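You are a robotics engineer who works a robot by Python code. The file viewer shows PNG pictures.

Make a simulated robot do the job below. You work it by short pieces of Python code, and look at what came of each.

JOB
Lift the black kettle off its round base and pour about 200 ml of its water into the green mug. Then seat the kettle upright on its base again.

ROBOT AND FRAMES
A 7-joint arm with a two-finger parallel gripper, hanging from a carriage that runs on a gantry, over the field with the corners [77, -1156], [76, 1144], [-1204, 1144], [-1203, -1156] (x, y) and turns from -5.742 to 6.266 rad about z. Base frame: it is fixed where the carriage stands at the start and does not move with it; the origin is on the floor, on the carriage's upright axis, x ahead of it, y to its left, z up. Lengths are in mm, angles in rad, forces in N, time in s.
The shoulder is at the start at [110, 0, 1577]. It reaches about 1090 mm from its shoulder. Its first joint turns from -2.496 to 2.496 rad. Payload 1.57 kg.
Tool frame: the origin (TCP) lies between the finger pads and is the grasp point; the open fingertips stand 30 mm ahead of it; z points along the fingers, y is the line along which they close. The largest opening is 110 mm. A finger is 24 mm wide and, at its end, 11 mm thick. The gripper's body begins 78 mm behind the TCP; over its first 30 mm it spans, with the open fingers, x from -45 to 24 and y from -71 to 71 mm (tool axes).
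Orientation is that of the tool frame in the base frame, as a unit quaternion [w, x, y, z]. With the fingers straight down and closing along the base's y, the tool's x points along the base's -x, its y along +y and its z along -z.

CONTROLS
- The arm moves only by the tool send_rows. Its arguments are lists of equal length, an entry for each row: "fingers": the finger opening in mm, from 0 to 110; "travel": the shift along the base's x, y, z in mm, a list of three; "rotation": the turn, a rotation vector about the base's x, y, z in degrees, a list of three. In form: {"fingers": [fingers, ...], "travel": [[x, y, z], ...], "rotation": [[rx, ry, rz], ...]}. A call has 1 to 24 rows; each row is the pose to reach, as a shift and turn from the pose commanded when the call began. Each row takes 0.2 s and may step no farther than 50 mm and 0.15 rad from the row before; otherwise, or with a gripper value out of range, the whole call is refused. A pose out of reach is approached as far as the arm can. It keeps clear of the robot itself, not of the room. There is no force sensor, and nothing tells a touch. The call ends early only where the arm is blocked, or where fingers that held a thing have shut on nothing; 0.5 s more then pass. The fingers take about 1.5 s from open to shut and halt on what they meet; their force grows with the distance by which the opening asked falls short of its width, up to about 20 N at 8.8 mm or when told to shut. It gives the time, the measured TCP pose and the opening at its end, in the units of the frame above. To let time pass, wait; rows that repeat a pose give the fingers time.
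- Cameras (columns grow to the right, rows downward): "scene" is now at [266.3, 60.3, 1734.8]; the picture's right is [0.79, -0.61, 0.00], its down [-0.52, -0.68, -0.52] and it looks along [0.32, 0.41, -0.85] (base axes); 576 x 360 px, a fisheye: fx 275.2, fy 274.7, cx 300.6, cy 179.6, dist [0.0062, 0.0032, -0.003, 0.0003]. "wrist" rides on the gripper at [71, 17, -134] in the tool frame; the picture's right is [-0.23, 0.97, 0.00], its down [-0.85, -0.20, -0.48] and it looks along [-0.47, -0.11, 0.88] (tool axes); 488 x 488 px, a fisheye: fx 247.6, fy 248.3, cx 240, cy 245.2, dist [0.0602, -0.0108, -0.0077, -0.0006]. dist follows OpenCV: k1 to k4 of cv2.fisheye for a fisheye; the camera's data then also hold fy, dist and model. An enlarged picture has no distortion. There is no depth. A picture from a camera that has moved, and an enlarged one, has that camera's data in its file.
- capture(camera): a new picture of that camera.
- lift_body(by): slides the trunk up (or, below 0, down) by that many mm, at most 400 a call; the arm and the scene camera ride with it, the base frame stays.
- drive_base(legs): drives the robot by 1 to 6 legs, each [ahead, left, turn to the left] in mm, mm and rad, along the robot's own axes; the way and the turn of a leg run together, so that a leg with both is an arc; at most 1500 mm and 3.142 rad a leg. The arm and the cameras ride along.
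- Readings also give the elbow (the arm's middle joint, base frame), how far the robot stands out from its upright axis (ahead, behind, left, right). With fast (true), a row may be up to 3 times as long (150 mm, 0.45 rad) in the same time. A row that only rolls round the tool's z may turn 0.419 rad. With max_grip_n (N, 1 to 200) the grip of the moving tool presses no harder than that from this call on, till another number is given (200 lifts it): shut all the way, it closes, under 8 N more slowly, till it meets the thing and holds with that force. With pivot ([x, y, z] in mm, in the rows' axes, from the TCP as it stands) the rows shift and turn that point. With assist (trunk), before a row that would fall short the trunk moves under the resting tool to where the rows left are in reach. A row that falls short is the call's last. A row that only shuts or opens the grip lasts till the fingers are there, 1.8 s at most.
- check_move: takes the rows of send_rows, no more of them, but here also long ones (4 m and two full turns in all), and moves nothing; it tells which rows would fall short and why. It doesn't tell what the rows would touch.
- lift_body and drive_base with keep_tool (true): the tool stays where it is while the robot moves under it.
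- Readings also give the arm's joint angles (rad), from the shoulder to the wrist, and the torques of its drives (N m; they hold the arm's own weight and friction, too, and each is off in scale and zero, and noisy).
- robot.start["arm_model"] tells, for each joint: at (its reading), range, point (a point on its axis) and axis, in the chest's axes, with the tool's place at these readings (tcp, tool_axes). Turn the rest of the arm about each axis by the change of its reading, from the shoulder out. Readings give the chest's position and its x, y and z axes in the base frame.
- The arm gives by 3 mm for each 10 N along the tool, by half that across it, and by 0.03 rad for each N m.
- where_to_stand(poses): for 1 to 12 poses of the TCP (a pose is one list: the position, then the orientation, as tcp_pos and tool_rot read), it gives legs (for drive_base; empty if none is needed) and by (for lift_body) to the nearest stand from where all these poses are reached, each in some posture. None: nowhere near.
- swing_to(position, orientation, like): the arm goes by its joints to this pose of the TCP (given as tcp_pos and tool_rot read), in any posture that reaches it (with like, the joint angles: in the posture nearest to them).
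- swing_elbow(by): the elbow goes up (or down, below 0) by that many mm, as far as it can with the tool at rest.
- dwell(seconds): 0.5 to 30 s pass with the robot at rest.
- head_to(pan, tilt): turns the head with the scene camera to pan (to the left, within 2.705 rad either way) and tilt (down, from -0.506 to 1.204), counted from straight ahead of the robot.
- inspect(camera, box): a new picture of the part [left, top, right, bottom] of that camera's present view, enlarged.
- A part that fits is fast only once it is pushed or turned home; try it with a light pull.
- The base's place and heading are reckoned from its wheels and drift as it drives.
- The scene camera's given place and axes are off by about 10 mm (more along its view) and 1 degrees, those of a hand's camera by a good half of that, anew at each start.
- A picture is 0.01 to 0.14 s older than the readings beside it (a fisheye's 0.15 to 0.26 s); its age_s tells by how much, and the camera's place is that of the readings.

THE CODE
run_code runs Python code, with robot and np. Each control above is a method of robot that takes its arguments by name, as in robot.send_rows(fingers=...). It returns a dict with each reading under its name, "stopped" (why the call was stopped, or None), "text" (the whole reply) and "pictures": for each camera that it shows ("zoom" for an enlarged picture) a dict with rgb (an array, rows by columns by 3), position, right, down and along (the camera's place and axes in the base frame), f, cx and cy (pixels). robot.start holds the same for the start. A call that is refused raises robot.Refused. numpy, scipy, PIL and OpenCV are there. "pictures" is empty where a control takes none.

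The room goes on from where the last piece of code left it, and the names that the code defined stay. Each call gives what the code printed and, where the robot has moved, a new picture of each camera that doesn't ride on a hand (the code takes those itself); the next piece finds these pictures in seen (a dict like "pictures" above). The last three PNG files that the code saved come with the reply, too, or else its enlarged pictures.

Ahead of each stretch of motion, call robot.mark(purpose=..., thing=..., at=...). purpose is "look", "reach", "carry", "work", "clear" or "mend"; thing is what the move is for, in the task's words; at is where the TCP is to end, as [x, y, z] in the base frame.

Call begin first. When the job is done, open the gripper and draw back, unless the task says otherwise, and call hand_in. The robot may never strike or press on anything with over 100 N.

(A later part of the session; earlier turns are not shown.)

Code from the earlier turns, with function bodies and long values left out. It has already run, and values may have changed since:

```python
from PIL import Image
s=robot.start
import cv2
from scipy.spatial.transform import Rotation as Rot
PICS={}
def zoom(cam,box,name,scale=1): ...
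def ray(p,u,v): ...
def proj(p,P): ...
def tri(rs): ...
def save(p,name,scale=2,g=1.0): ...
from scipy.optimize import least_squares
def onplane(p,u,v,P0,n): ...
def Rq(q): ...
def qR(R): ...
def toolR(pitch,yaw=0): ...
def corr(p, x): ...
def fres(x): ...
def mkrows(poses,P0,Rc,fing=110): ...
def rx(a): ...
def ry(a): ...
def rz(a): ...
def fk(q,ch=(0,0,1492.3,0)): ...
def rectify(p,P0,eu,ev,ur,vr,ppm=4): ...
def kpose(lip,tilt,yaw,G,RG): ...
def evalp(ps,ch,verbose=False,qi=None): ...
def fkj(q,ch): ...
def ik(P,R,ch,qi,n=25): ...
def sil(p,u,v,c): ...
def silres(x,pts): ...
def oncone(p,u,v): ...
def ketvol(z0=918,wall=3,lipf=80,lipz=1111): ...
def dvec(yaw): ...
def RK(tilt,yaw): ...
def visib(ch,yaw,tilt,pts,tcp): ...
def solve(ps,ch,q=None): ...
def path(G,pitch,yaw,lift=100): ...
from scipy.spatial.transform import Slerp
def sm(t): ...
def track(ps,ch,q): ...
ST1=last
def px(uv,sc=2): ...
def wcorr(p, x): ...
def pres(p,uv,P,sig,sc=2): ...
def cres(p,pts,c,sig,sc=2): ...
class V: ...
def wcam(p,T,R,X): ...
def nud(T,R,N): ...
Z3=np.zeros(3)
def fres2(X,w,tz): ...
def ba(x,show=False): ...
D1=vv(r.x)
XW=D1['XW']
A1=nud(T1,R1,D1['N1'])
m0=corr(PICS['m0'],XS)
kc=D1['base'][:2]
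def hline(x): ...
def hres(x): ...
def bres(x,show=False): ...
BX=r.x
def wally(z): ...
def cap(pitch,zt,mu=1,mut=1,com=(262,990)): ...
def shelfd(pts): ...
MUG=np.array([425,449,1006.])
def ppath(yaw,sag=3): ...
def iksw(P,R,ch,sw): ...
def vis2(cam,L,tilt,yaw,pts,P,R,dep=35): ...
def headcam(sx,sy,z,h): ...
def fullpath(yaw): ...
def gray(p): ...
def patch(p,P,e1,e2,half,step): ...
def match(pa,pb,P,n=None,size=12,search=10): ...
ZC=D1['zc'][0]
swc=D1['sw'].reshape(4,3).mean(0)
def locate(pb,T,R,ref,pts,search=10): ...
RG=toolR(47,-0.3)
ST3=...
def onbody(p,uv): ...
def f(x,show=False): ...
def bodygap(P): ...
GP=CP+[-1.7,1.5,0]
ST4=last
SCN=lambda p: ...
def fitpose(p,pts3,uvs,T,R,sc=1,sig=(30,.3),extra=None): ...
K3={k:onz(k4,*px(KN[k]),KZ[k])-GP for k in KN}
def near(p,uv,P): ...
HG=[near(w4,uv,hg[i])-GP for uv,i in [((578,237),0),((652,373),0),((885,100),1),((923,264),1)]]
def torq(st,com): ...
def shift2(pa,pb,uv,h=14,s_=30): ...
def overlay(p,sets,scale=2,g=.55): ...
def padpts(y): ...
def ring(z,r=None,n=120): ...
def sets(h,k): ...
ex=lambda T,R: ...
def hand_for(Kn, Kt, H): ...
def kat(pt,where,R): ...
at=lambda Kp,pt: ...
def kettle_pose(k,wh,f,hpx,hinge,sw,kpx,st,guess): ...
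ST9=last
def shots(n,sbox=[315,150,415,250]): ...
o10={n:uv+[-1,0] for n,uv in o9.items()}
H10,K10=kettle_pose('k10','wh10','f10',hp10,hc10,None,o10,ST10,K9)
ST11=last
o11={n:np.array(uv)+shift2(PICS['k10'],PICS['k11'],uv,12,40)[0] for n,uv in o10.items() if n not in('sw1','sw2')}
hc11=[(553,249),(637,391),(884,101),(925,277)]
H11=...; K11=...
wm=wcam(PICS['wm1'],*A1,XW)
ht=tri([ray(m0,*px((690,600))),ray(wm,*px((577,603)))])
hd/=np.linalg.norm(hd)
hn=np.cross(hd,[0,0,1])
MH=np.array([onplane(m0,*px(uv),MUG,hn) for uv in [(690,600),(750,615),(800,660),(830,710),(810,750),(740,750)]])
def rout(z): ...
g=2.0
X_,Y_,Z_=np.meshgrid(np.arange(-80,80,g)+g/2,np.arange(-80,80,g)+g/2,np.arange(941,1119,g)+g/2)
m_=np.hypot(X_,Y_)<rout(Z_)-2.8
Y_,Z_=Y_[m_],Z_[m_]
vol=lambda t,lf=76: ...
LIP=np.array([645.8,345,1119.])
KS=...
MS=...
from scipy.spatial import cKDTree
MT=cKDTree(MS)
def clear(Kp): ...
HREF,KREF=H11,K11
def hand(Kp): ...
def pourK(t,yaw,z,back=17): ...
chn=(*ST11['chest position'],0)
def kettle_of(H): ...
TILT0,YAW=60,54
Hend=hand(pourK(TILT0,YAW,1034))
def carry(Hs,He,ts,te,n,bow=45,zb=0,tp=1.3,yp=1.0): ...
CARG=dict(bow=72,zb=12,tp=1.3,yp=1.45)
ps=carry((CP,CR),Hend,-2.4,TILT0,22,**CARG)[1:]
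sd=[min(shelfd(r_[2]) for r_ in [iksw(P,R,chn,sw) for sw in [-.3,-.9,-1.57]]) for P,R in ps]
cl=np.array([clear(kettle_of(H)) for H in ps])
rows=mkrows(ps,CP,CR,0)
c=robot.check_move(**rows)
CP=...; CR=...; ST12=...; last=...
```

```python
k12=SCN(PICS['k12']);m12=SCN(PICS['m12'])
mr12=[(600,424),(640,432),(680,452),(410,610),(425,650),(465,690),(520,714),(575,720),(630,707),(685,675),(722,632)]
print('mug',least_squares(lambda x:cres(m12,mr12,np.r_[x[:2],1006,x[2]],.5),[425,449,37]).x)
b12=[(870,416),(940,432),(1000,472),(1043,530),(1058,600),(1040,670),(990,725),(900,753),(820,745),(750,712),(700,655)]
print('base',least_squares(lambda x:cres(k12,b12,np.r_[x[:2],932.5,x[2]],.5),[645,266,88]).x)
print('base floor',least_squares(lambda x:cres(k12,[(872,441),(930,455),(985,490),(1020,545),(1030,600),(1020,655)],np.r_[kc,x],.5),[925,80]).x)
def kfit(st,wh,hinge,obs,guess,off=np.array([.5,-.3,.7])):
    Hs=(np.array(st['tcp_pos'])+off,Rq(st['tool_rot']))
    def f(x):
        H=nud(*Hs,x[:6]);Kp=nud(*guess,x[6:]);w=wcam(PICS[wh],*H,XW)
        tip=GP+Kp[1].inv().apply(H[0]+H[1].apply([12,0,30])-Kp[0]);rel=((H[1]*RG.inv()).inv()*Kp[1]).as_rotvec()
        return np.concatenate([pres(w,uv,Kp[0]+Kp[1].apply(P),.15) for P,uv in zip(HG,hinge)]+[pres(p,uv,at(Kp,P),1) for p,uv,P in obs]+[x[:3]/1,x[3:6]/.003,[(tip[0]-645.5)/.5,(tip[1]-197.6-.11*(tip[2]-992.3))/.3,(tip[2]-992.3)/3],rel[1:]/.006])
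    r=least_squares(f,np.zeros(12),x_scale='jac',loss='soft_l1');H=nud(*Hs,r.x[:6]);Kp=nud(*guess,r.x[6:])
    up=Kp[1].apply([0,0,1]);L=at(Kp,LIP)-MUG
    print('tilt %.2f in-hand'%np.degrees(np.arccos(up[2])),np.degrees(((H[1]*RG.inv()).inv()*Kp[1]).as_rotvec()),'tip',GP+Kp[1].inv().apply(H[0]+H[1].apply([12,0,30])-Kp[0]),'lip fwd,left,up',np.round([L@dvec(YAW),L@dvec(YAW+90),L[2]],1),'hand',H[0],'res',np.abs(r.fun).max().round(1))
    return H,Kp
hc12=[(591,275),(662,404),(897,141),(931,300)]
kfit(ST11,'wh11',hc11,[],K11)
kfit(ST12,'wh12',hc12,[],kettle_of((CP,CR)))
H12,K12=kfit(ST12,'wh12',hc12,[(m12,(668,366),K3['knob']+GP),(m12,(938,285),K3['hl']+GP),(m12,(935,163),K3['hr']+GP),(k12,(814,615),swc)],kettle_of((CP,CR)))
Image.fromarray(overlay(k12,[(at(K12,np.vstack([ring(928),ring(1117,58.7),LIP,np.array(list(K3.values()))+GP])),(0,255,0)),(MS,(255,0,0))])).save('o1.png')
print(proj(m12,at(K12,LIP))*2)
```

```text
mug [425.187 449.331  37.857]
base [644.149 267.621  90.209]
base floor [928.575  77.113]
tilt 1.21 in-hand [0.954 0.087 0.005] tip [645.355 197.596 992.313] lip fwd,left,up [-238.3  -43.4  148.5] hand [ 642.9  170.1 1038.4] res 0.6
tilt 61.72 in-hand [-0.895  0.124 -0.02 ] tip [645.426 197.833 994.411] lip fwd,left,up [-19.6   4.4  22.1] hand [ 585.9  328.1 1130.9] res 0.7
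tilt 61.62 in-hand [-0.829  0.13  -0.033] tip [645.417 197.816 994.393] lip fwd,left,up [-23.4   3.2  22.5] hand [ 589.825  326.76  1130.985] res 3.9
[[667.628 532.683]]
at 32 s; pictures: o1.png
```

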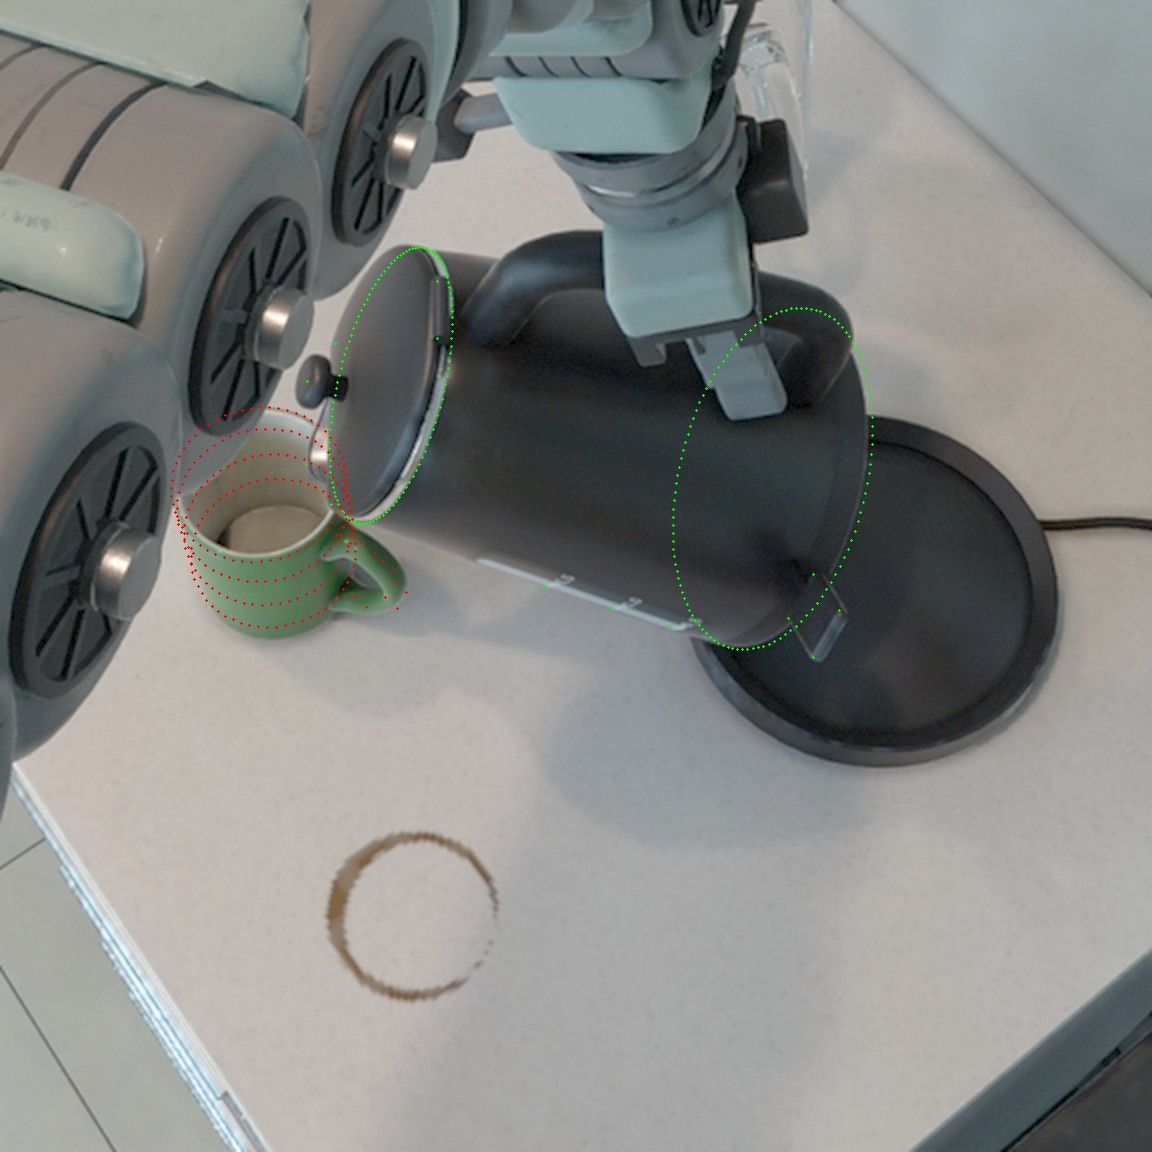

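```python
HREF,KREF=(CP.copy(),CR),K12
TL=61.6;LZ=1028.5;BK=23.4
def tilt_to(t,z,back,n,prof=None):
    global CP,CR,TL,last
    Ks=kettle_of((CP,CR));Ke=pourK(t,YAW,z,back);sl=Slerp([0,1],Rot.concatenate([Ks[1],Ke[1]]));l0,l1=at(Ks,LIP),at(Ke,LIP)
    ps=[]
    for i in range(1,n+1):
        a=prof[i-1] if prof else .5*i/n+.5*sm(i/n);b=sm(i/n/.8);ps.append(hand(kat(LIP,l0+(l1-l0)*b,sl(a))))
    print('clear',np.min([clear(kettle_of(H)) for H in ps],0))
    robot.mark(purpose='work',thing='black kettle',at=list(map(float,ps[-1][0])))
    last=robot.send_rows(**mkrows(ps,CP,CR,0));CP,CR=ps[-1];TL=t
    print(last['time_s'],last['stopped'],last['tcp_pos'],CP,np.degrees((Rq(last['tool_rot'])*CR.inv()).as_rotvec()),last['joint angles'],last['joint torques'])
def look(n):
    PICS['m%d'%n]=robot.inspect(camera='scene',box=[246,172,296,222])['pictures']['zoom'];save(PICS['m%d'%n],'m%d'%n,2,.8)
    PICS['wh%d'%n]=robot.inspect(camera='wrist',box=[40,0,200,100])['pictures']['zoom']
    hc=[np.array(uv)+shift2(PICS['wh12'],PICS['wh%d'%n],uv,8,16)[0] for uv in hc12];print(np.array(hc).tolist())
    return kfit(last,'wh%d'%n,hc,[],kettle_of((CP,CR)),off=np.array([4.4,-1.6,.8]))
tilt_to(65.5,1027,10,6)
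H13,K13=look(13)
```

```text
clear [22.651  6.406]
33.6 None [571.3, 342.2, 1140.4] [ 573.047  343.159 1140.982] [-0.175  0.183 -0.063] [-1.487, 0.497, 0.442, -0.082, -0.337, -0.363, 1.386] [0.95, 33.35, 5.93, 15.57, -2.15, 2.02, -0.07]
[[593.5, 276.0], [663.5, 404.0], [898.5, 142.5], [932.5, 301.5]]
tilt 65.65 in-hand [-0.957  0.161 -0.03 ] tip [645.422 197.843 994.505] lip fwd,left,up [-11.5  -2.   20.1] hand [ 575.7  340.6 1141.2] res 0.7
at 35 s; pictures: scene, m13.png
```

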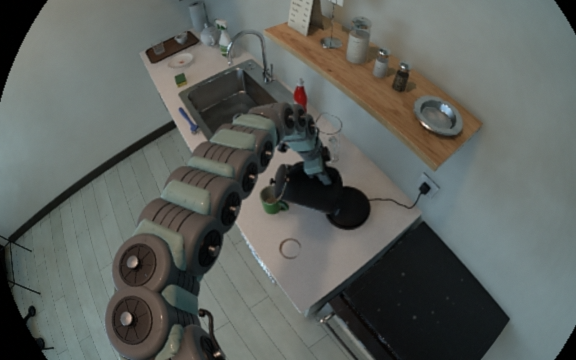

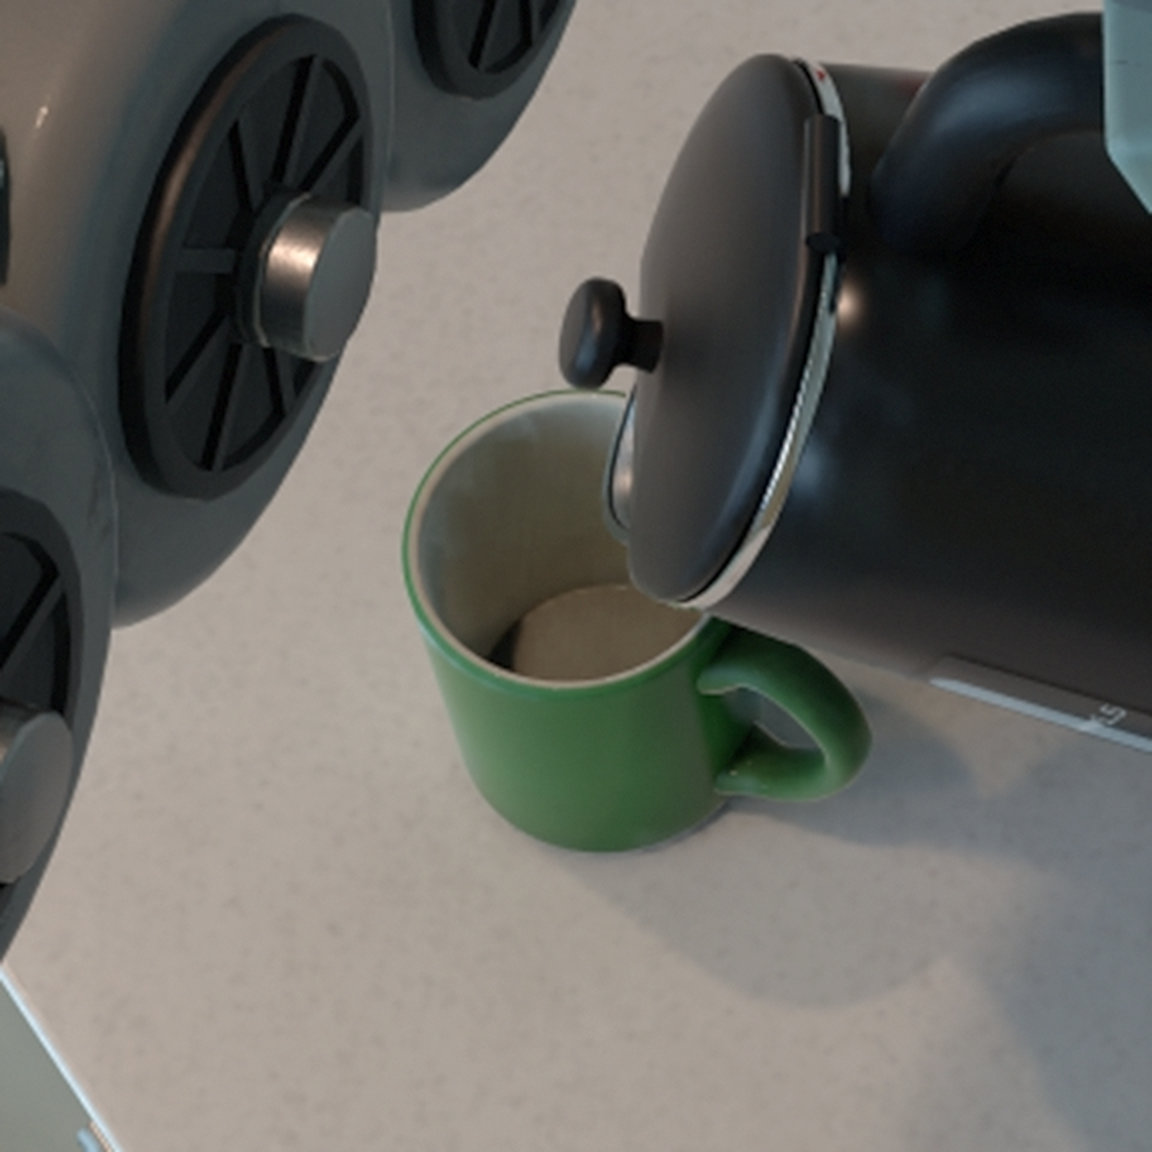

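```python
tilt_to(69.5,1024,10,5)
H14,K14=look(14)
```

```text
clear [21.805 36.591]
36.9 None [564.7, 347.3, 1147.5] [ 566.276  348.079 1149.702] [-0.217  0.185  0.399] [-1.58, 0.485, 0.464, -0.068, -0.375, -0.374, 1.431] [0.87, 30.71, 5.64, 17.92, -2.47, 2.13, -0.13]
[[594.0, 279.5], [663.5, 404.0], [899.0, 142.5], [933.0, 302.5]]
tilt 69.59 in-hand [-0.874  0.146 -0.017] tip [645.366 197.843 994.523] lip fwd,left,up [-11.5  -0.7  15.5] hand [ 569.1  345.7 1148.3] res 0.9
at 38 s; pictures: scene, m14.png
```

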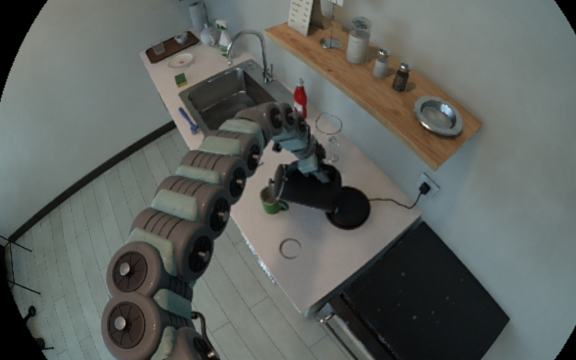

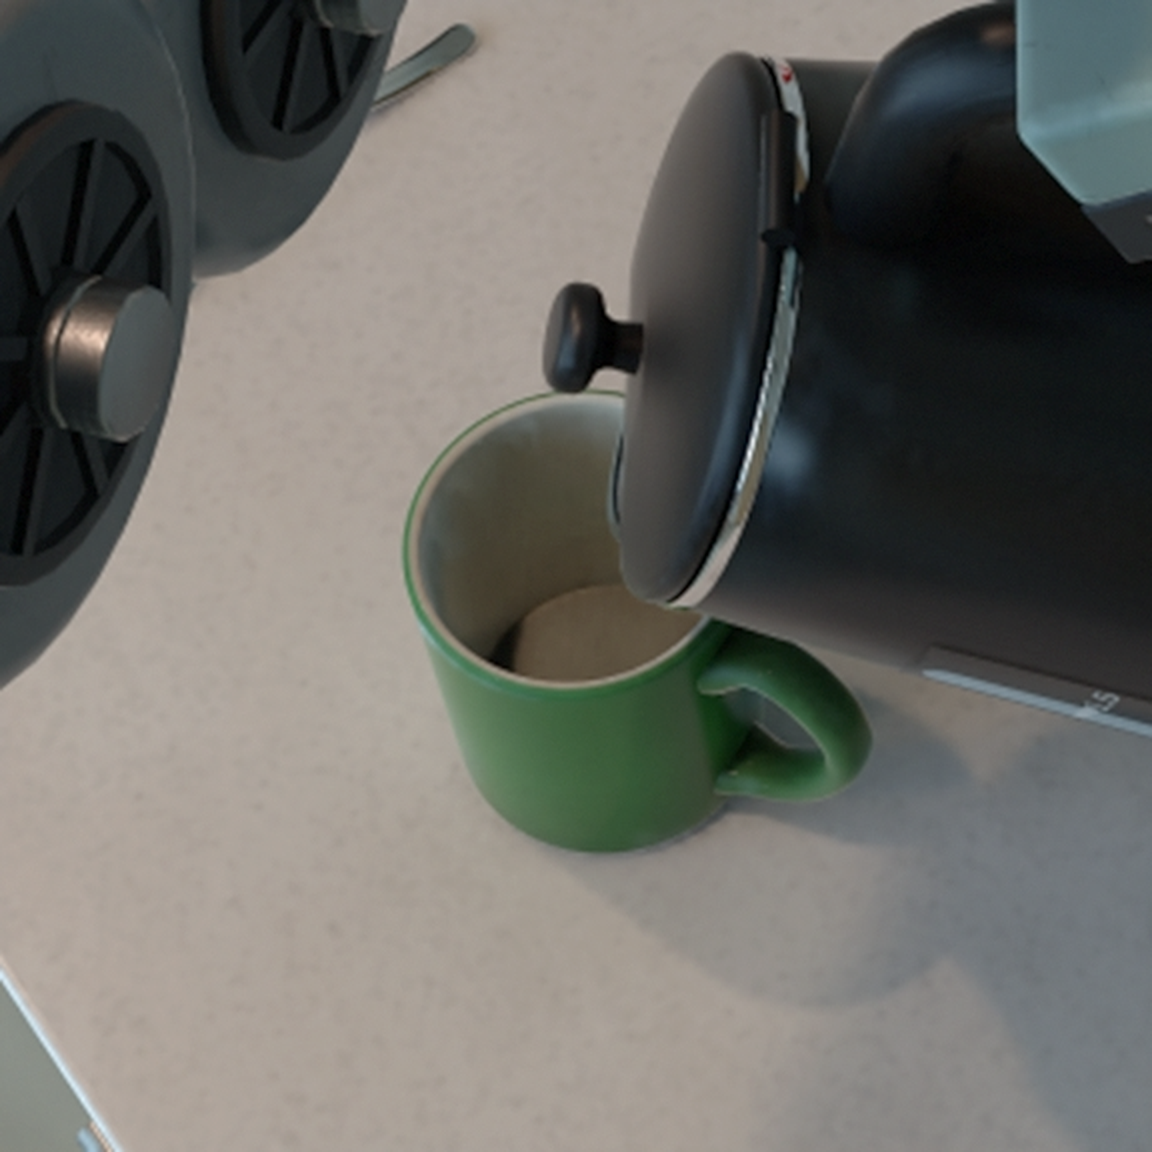

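```python
tilt_to(73.5,1024,10,5)
H15,K15=look(15)
```

```text
clear [22.386 29.859]
39.7 None [557.2, 351.4, 1158.7] [ 558.859  353.467 1160.809] [-0.441  0.408  0.232] [-1.653, 0.469, 0.478, -0.049, -0.401, -0.394, 1.47] [0.56, 27.23, 5.86, 18.82, -3.03, 1.67, -0.18]
[[596.5, 288.0], [663.5, 404.0], [899.0, 142.5], [933.0, 302.5]]
tilt 73.60 in-hand [-0.927  0.094  0.013] tip [645.281 197.853 994.597] lip fwd,left,up [-12.4   0.7  15.5] hand [ 561.6  349.8 1159.5] res 2.9
at 41 s; pictures: scene, m15.png
```

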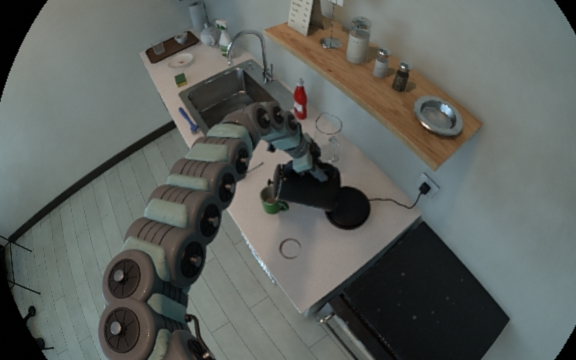

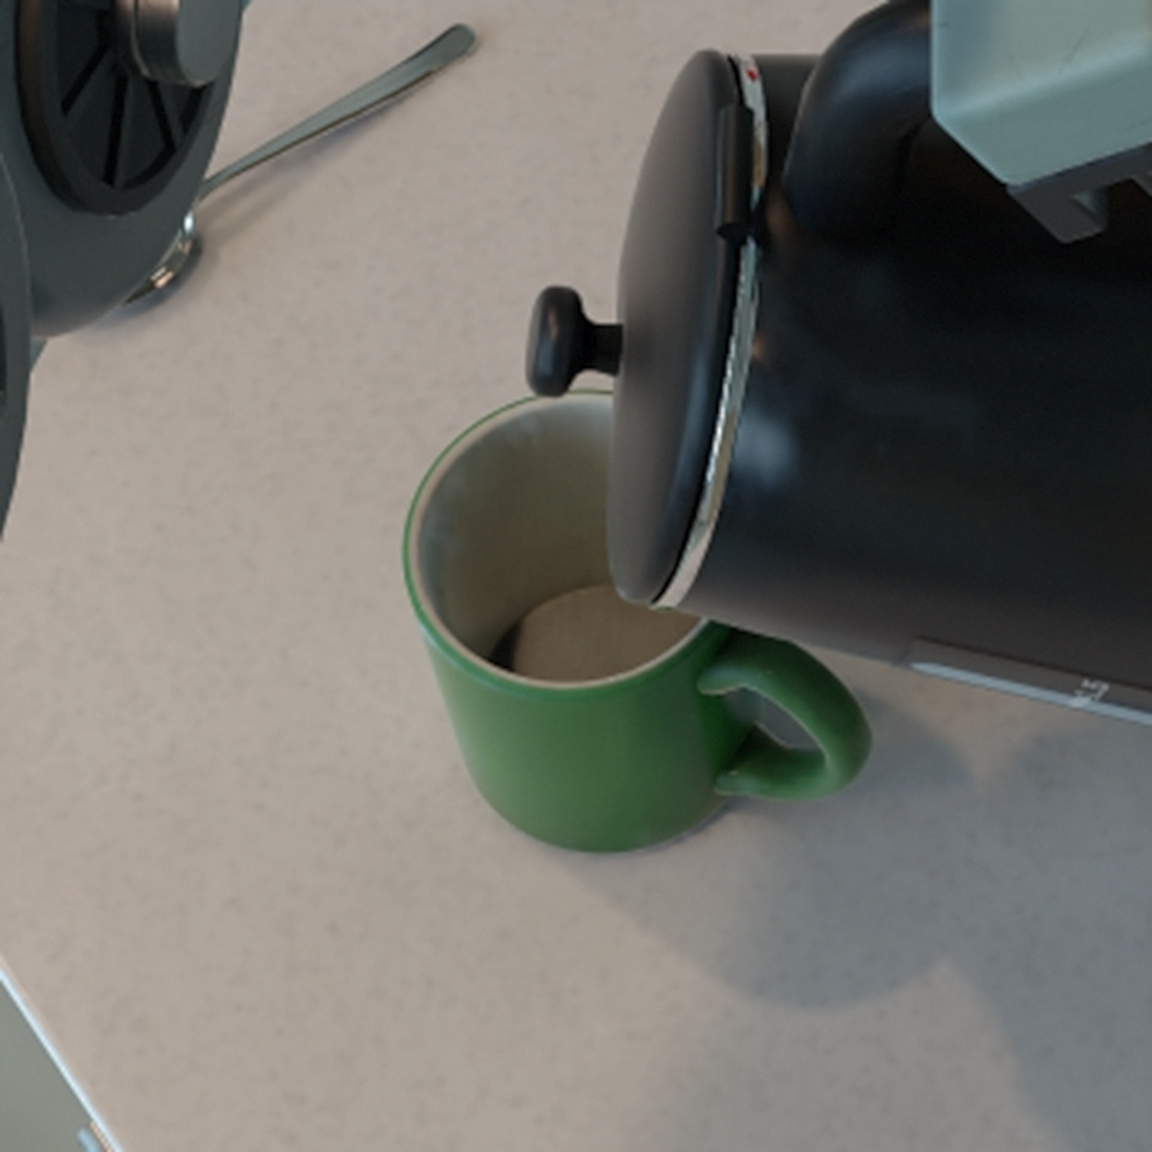

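```python
def crop(n,box=(190,185,380,360)):
    a=PICS[n]['rgb'][box[1]:box[3],box[0]:box[2]].astype(float);return np.clip(a*255/np.percentile(a,90),0,255).astype(np.uint8)
Image.fromarray(np.hstack([crop('m13'),crop('m14'),crop('m15')])).resize((1710,525),Image.LANCZOS).save('cmp.png')
def hinges(q,ch):
    R=rz(ch[3]);P=np.array(ch[:3],float)+R@[110,0,0];R=R@rz(-q[0]);H=[];C=[]
    for j,ax,l in [(1,1,65)]*3+[(2,0,65)]*2+[(3,1,65)]*4+[(4,2,60),(5,1,65),(5,1,65),(5,1,60),(6,2,173)]:
        H.append((j,P,-R[:,ax]));R=R@(rx,ry,rz)[ax](-q[j]);C.append(P-R[:,2]*l*(.5 if l<100 else .35));P=P-R[:,2]*l
    return H,C
def regress(q,ch,com):
    H,C=hinges(q,ch);C=C+[com];A=np.zeros((7,len(C)))
    for i,(j,P,a) in enumerate(H):
        for k in range(i,len(C)):A[j,k]+=a@np.cross(C[k]-P,[0,0,1])/1e3
    return np.c_[A[:,:5].sum(1),A[:,5:9].sum(1),A[:,9:13].sum(1),A[:,13]],A[:,14]
un=[s,ST1,ST3,ST4,ST9];A_=np.vstack([regress(u['joint angles'],(*u['chest position'],0),Z3)[0][1:6] for u in un]);b_=np.concatenate([u['joint torques'][1:6] for u in un])
from scipy.optimize import nnls
ms_,_=nnls(A_,b_);print(ms_)
chp=(-40.9,-42.1,1646,0)
def weigh(q,tq,Kp,ch=chp,c=[645,285,1005]):
    A,l=regress(q,ch,at(Kp,np.array(c,float)));d=(np.array(tq)-A@ms_)[1:6];l=l[1:6];w=1/np.array([2,1,1.5,.4,.7])**2
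    return np.round(d/l,1),round(float((w*l*d).sum()/(w*l*l).sum()),2)
print(weigh(ST11['joint angles'],ST11['joint torques'],K11,chn,[645,262,990]))
print(weigh(ST12['joint angles'],ST12['joint torques'],K12))
print(weigh([-1.487,0.497,0.442,-0.082,-0.337,-0.363,1.386],[0.95,33.35,5.93,15.57,-2.15,2.02,-0.07],K13))
print(weigh([-1.58,0.485,0.464,-0.068,-0.375,-0.374,1.431],[0.87,30.71,5.64,17.92,-2.47,2.13,-0.13],K14))
print(weigh(last['joint angles'],last['joint torques'],K15))
print(robot.check_move(**mkrows([hand(pourK(t,YAW,1024,10)) for t in [77,80,83,86,89,92,95]],CP,CR,0))['text'])
```

```text
[5.84  3.071 0.    0.   ]
(array([ 13.1, -87.4,   4.6,  15.4,   9.7]), 11.31)
(array([ 10.5, 245.5,   8. ,  54.7,  38.7]), 10.35)
(array([12.1, 83.2, 10.4, 35.1, 16.6]), 12.03)
(array([11.5, 48.1, 12. , 27.1, 17.4]), 13.13)
(array([ 9.6, 32.1, 12.6, 25.6, 14.7]), 13.49)
every row is in reach
at 42 s; pictures: scene, cmp.png
```

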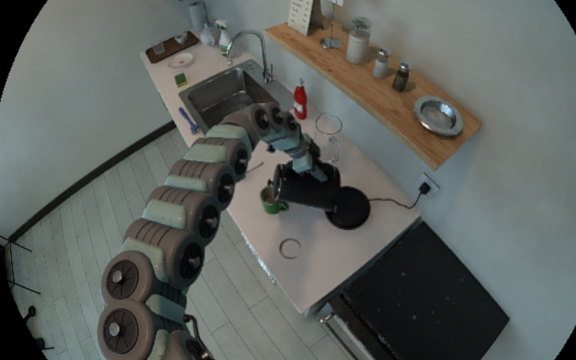

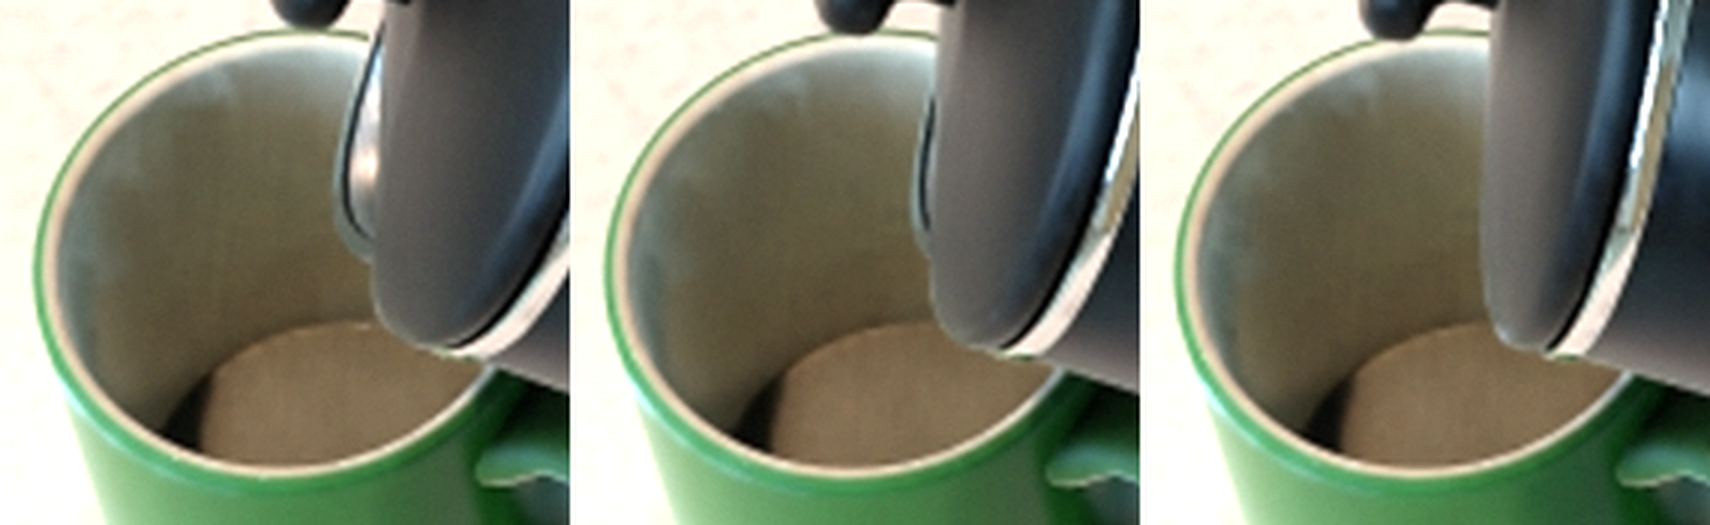

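```python
hc12=[(591,275),(662,404),(897,141),(931,300)]
def look(n):
    PICS['m%d'%n]=robot.inspect(camera='scene',box=[246,172,296,222])['pictures']['zoom'];save(PICS['m%d'%n],'m%d'%n,2,.8)
    PICS['wh%d'%n]=robot.inspect(camera='wrist',box=[40,0,200,100])['pictures']['zoom']
    sh=[shift2(PICS['wh12'],PICS['wh%d'%n],uv,8,16)[0] for uv in hc12];sh[0]=sh[1]*1.3
    hc=[np.array(uv)+d for uv,d in zip(hc12,sh)];print(np.array(hc).tolist())
    return kfit(last,'wh%d'%n,hc,[],kettle_of((CP,CR)),off=np.array([4.4,-1.6,.8]))
tilt_to(77.5,1024,9,5)
H16,K16=look(16)
```

```text
clear [24.31  38.909]
44.2 None [548.3, 359.3, 1168.9] [ 550.025  359.886 1171.249] [-0.081  0.257  0.175] [-1.721, 0.449, 0.483, -0.028, -0.417, -0.417, 1.52] [0.29, 26.17, 7.82, 18.82, -3.46, 1.43, -0.14]
[[592.3, 273.7], [663.0, 403.0], [912.0, 141.5], [933.5, 302.5]]
tilt 77.06 in-hand [-0.476  0.336 -0.047] tip [645.411 197.817 994.267] lip fwd,left,up [-9.  -2.  16.6] hand [ 552.7  357.7 1169.7] res 3.8
at 45 s; pictures: scene, m16.png
```

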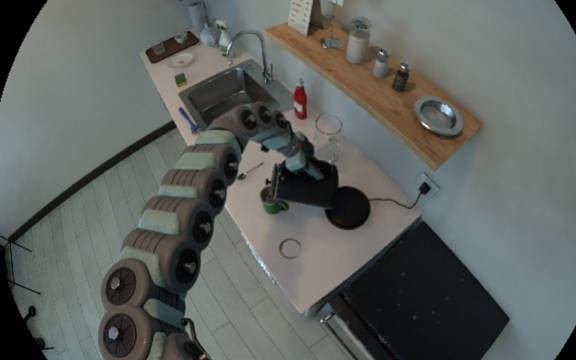

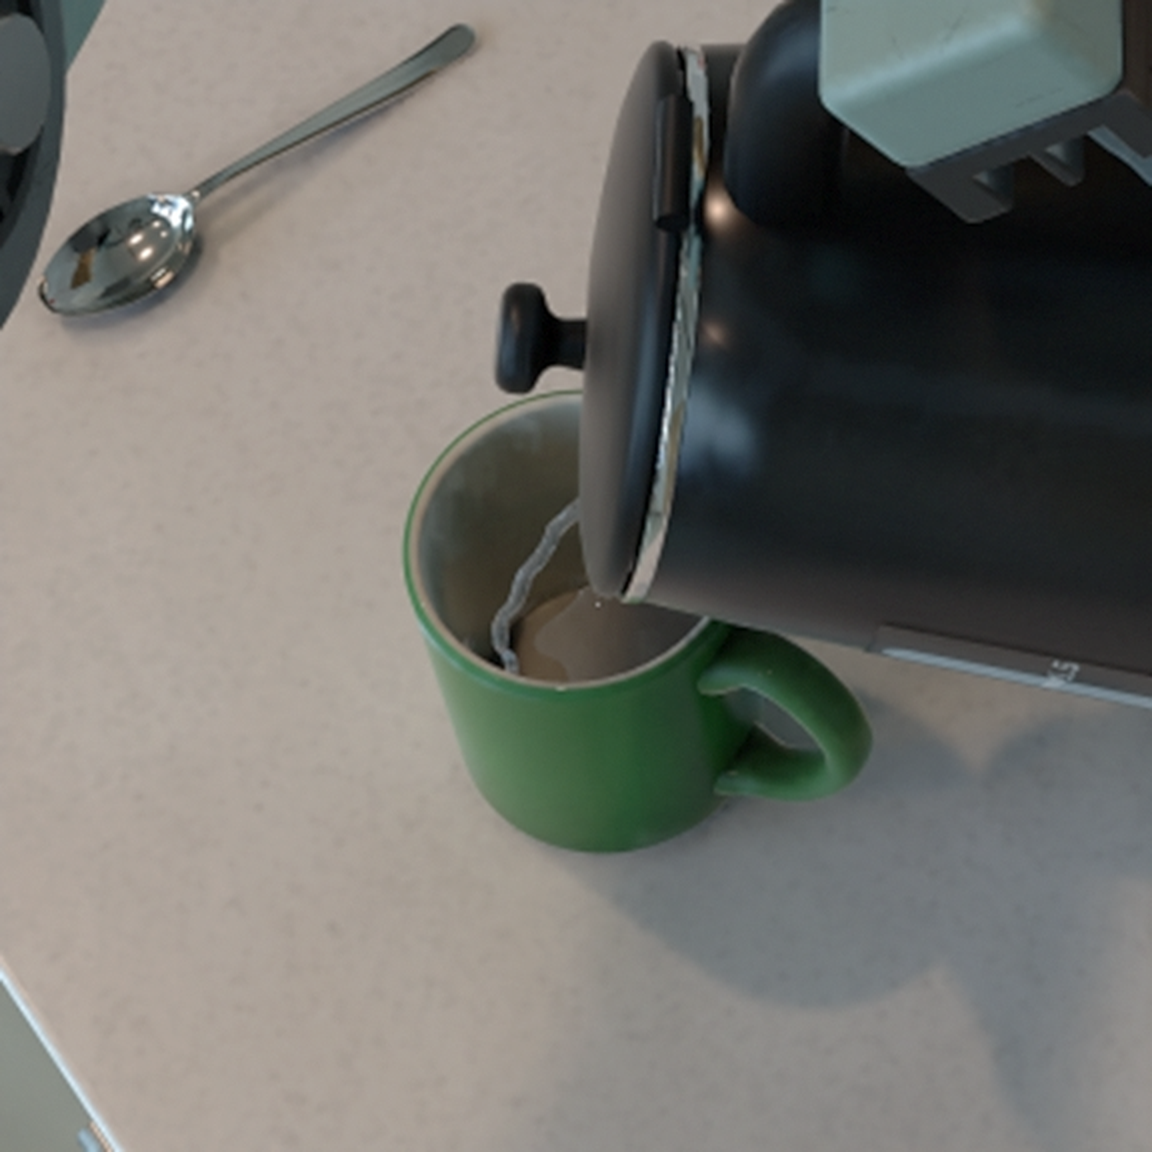

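```python
ZF=919.0;rin=lambda z:34.3+(35.5-34.3)*(z-ZF)/(1005-ZF)
def volz(z):zz=np.linspace(ZF,z,50);return np.pi*np.mean(rin(zz)**2)*(z-ZF)/1e3
def zvol(v):zz=np.linspace(ZF,1005,200);return np.interp(v,[volz(z) for z in zz],zz)
def mugview(name,vols=(0,50,100,150,200,250)):
    p=SCN(PICS[name]);a=np.radians(np.arange(60,200,10));box=(190,185,380,360);sc=5
    im=p['rgb'][box[1]:box[3],box[0]:box[2]].astype(float);im=np.clip(im*235/np.percentile(im,90),0,255).astype(np.uint8)
    im=np.array(Image.fromarray(im).resize((190*sc,175*sc),Image.BICUBIC));o=im.copy()
    for v,z in [(v,zvol(v)) for v in vols]+[('rim',1005)]:
        uv=(proj(p,np.c_[MUG[0]+rin(z)*np.cos(a),MUG[1]+rin(z)*np.sin(a),z+0*a])-box[:2]+.5)*sc
        for q in uv:cv2.circle(o,(int(q[0]),int(q[1])),2,(255,0,0) if v==200 else (0,0,255),-1)
        cv2.putText(o,str(v),(int(uv[0,0])+5,int(uv[0,1])),0,.6,(255,255,0),1)
    Image.fromarray(np.hstack([im,o])).save(name+'v.png')
def snap(name):PICS[name]=robot.inspect(camera='scene',box=[246,172,296,222])['pictures']['zoom']
snap('m17');mugview('m16');mugview('m17')
```

```text
at 48 s; pictures: m16v.png, m17v.png
```

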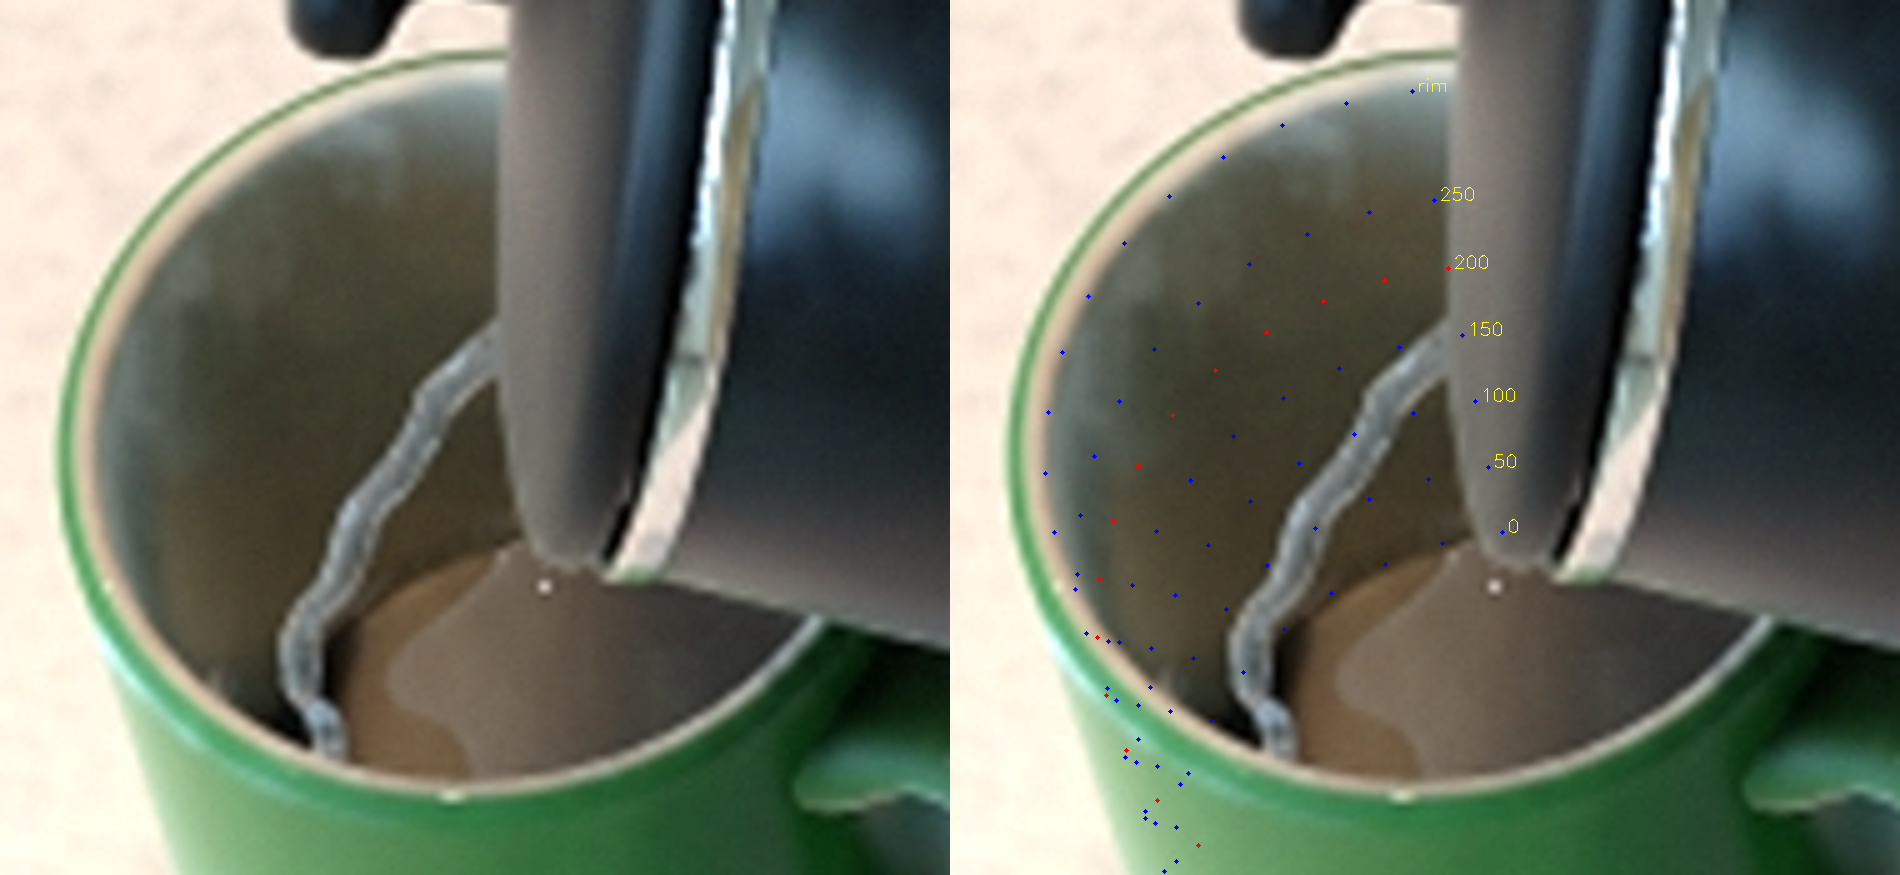

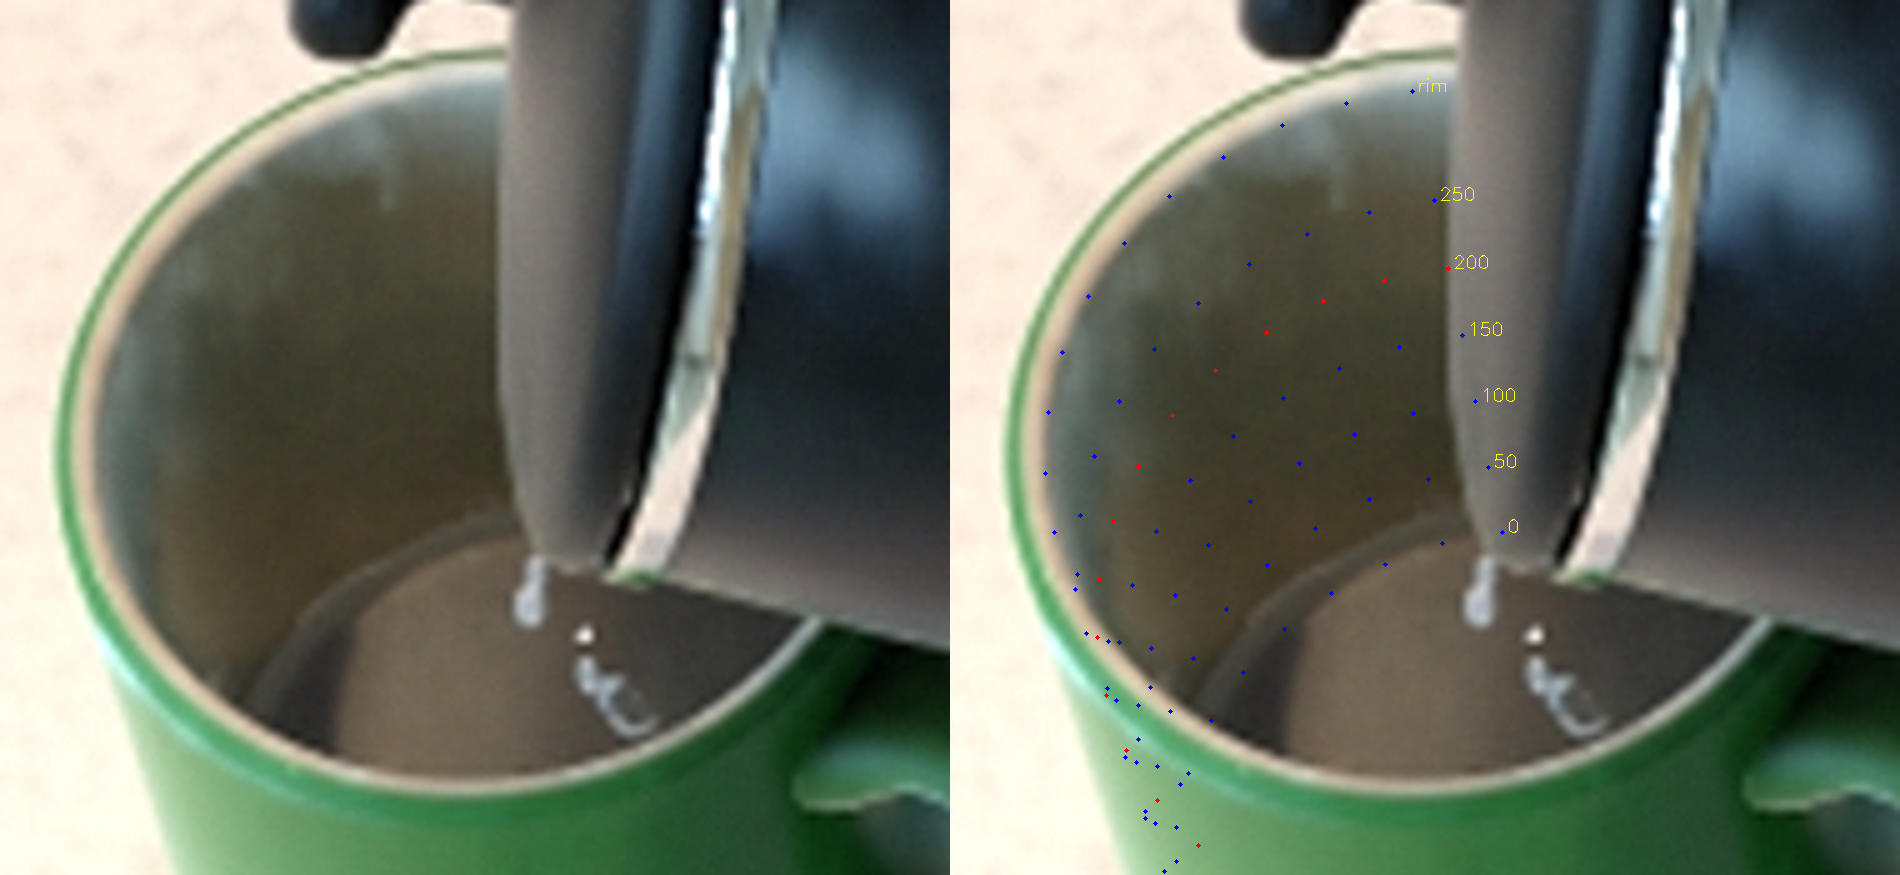

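```python
tilt_to(81.5,1022,11,12,prof=list(np.linspace(0,1,13)[1:]**.85))
snap('m18');mugview('m18')
last=robot.dwell(seconds=1.0)
snap('m19');mugview('m19');save(PICS['m18'],'m18',2,.8)
```

```text
clear [24.828 51.6  ]
50.9 None [542.2, 363.3, 1177.0] [ 543.049  364.954 1178.972] [-0.212  0.11   0.085] [-1.765, 0.426, 0.48, -0.003, -0.429, -0.442, 1.56] [0.3, 23.99, 8.33, 18.31, -3.78, 1.05, -0.13]
at 53 s; pictures: scene, m18v.png, m19v.png, m18.png
```

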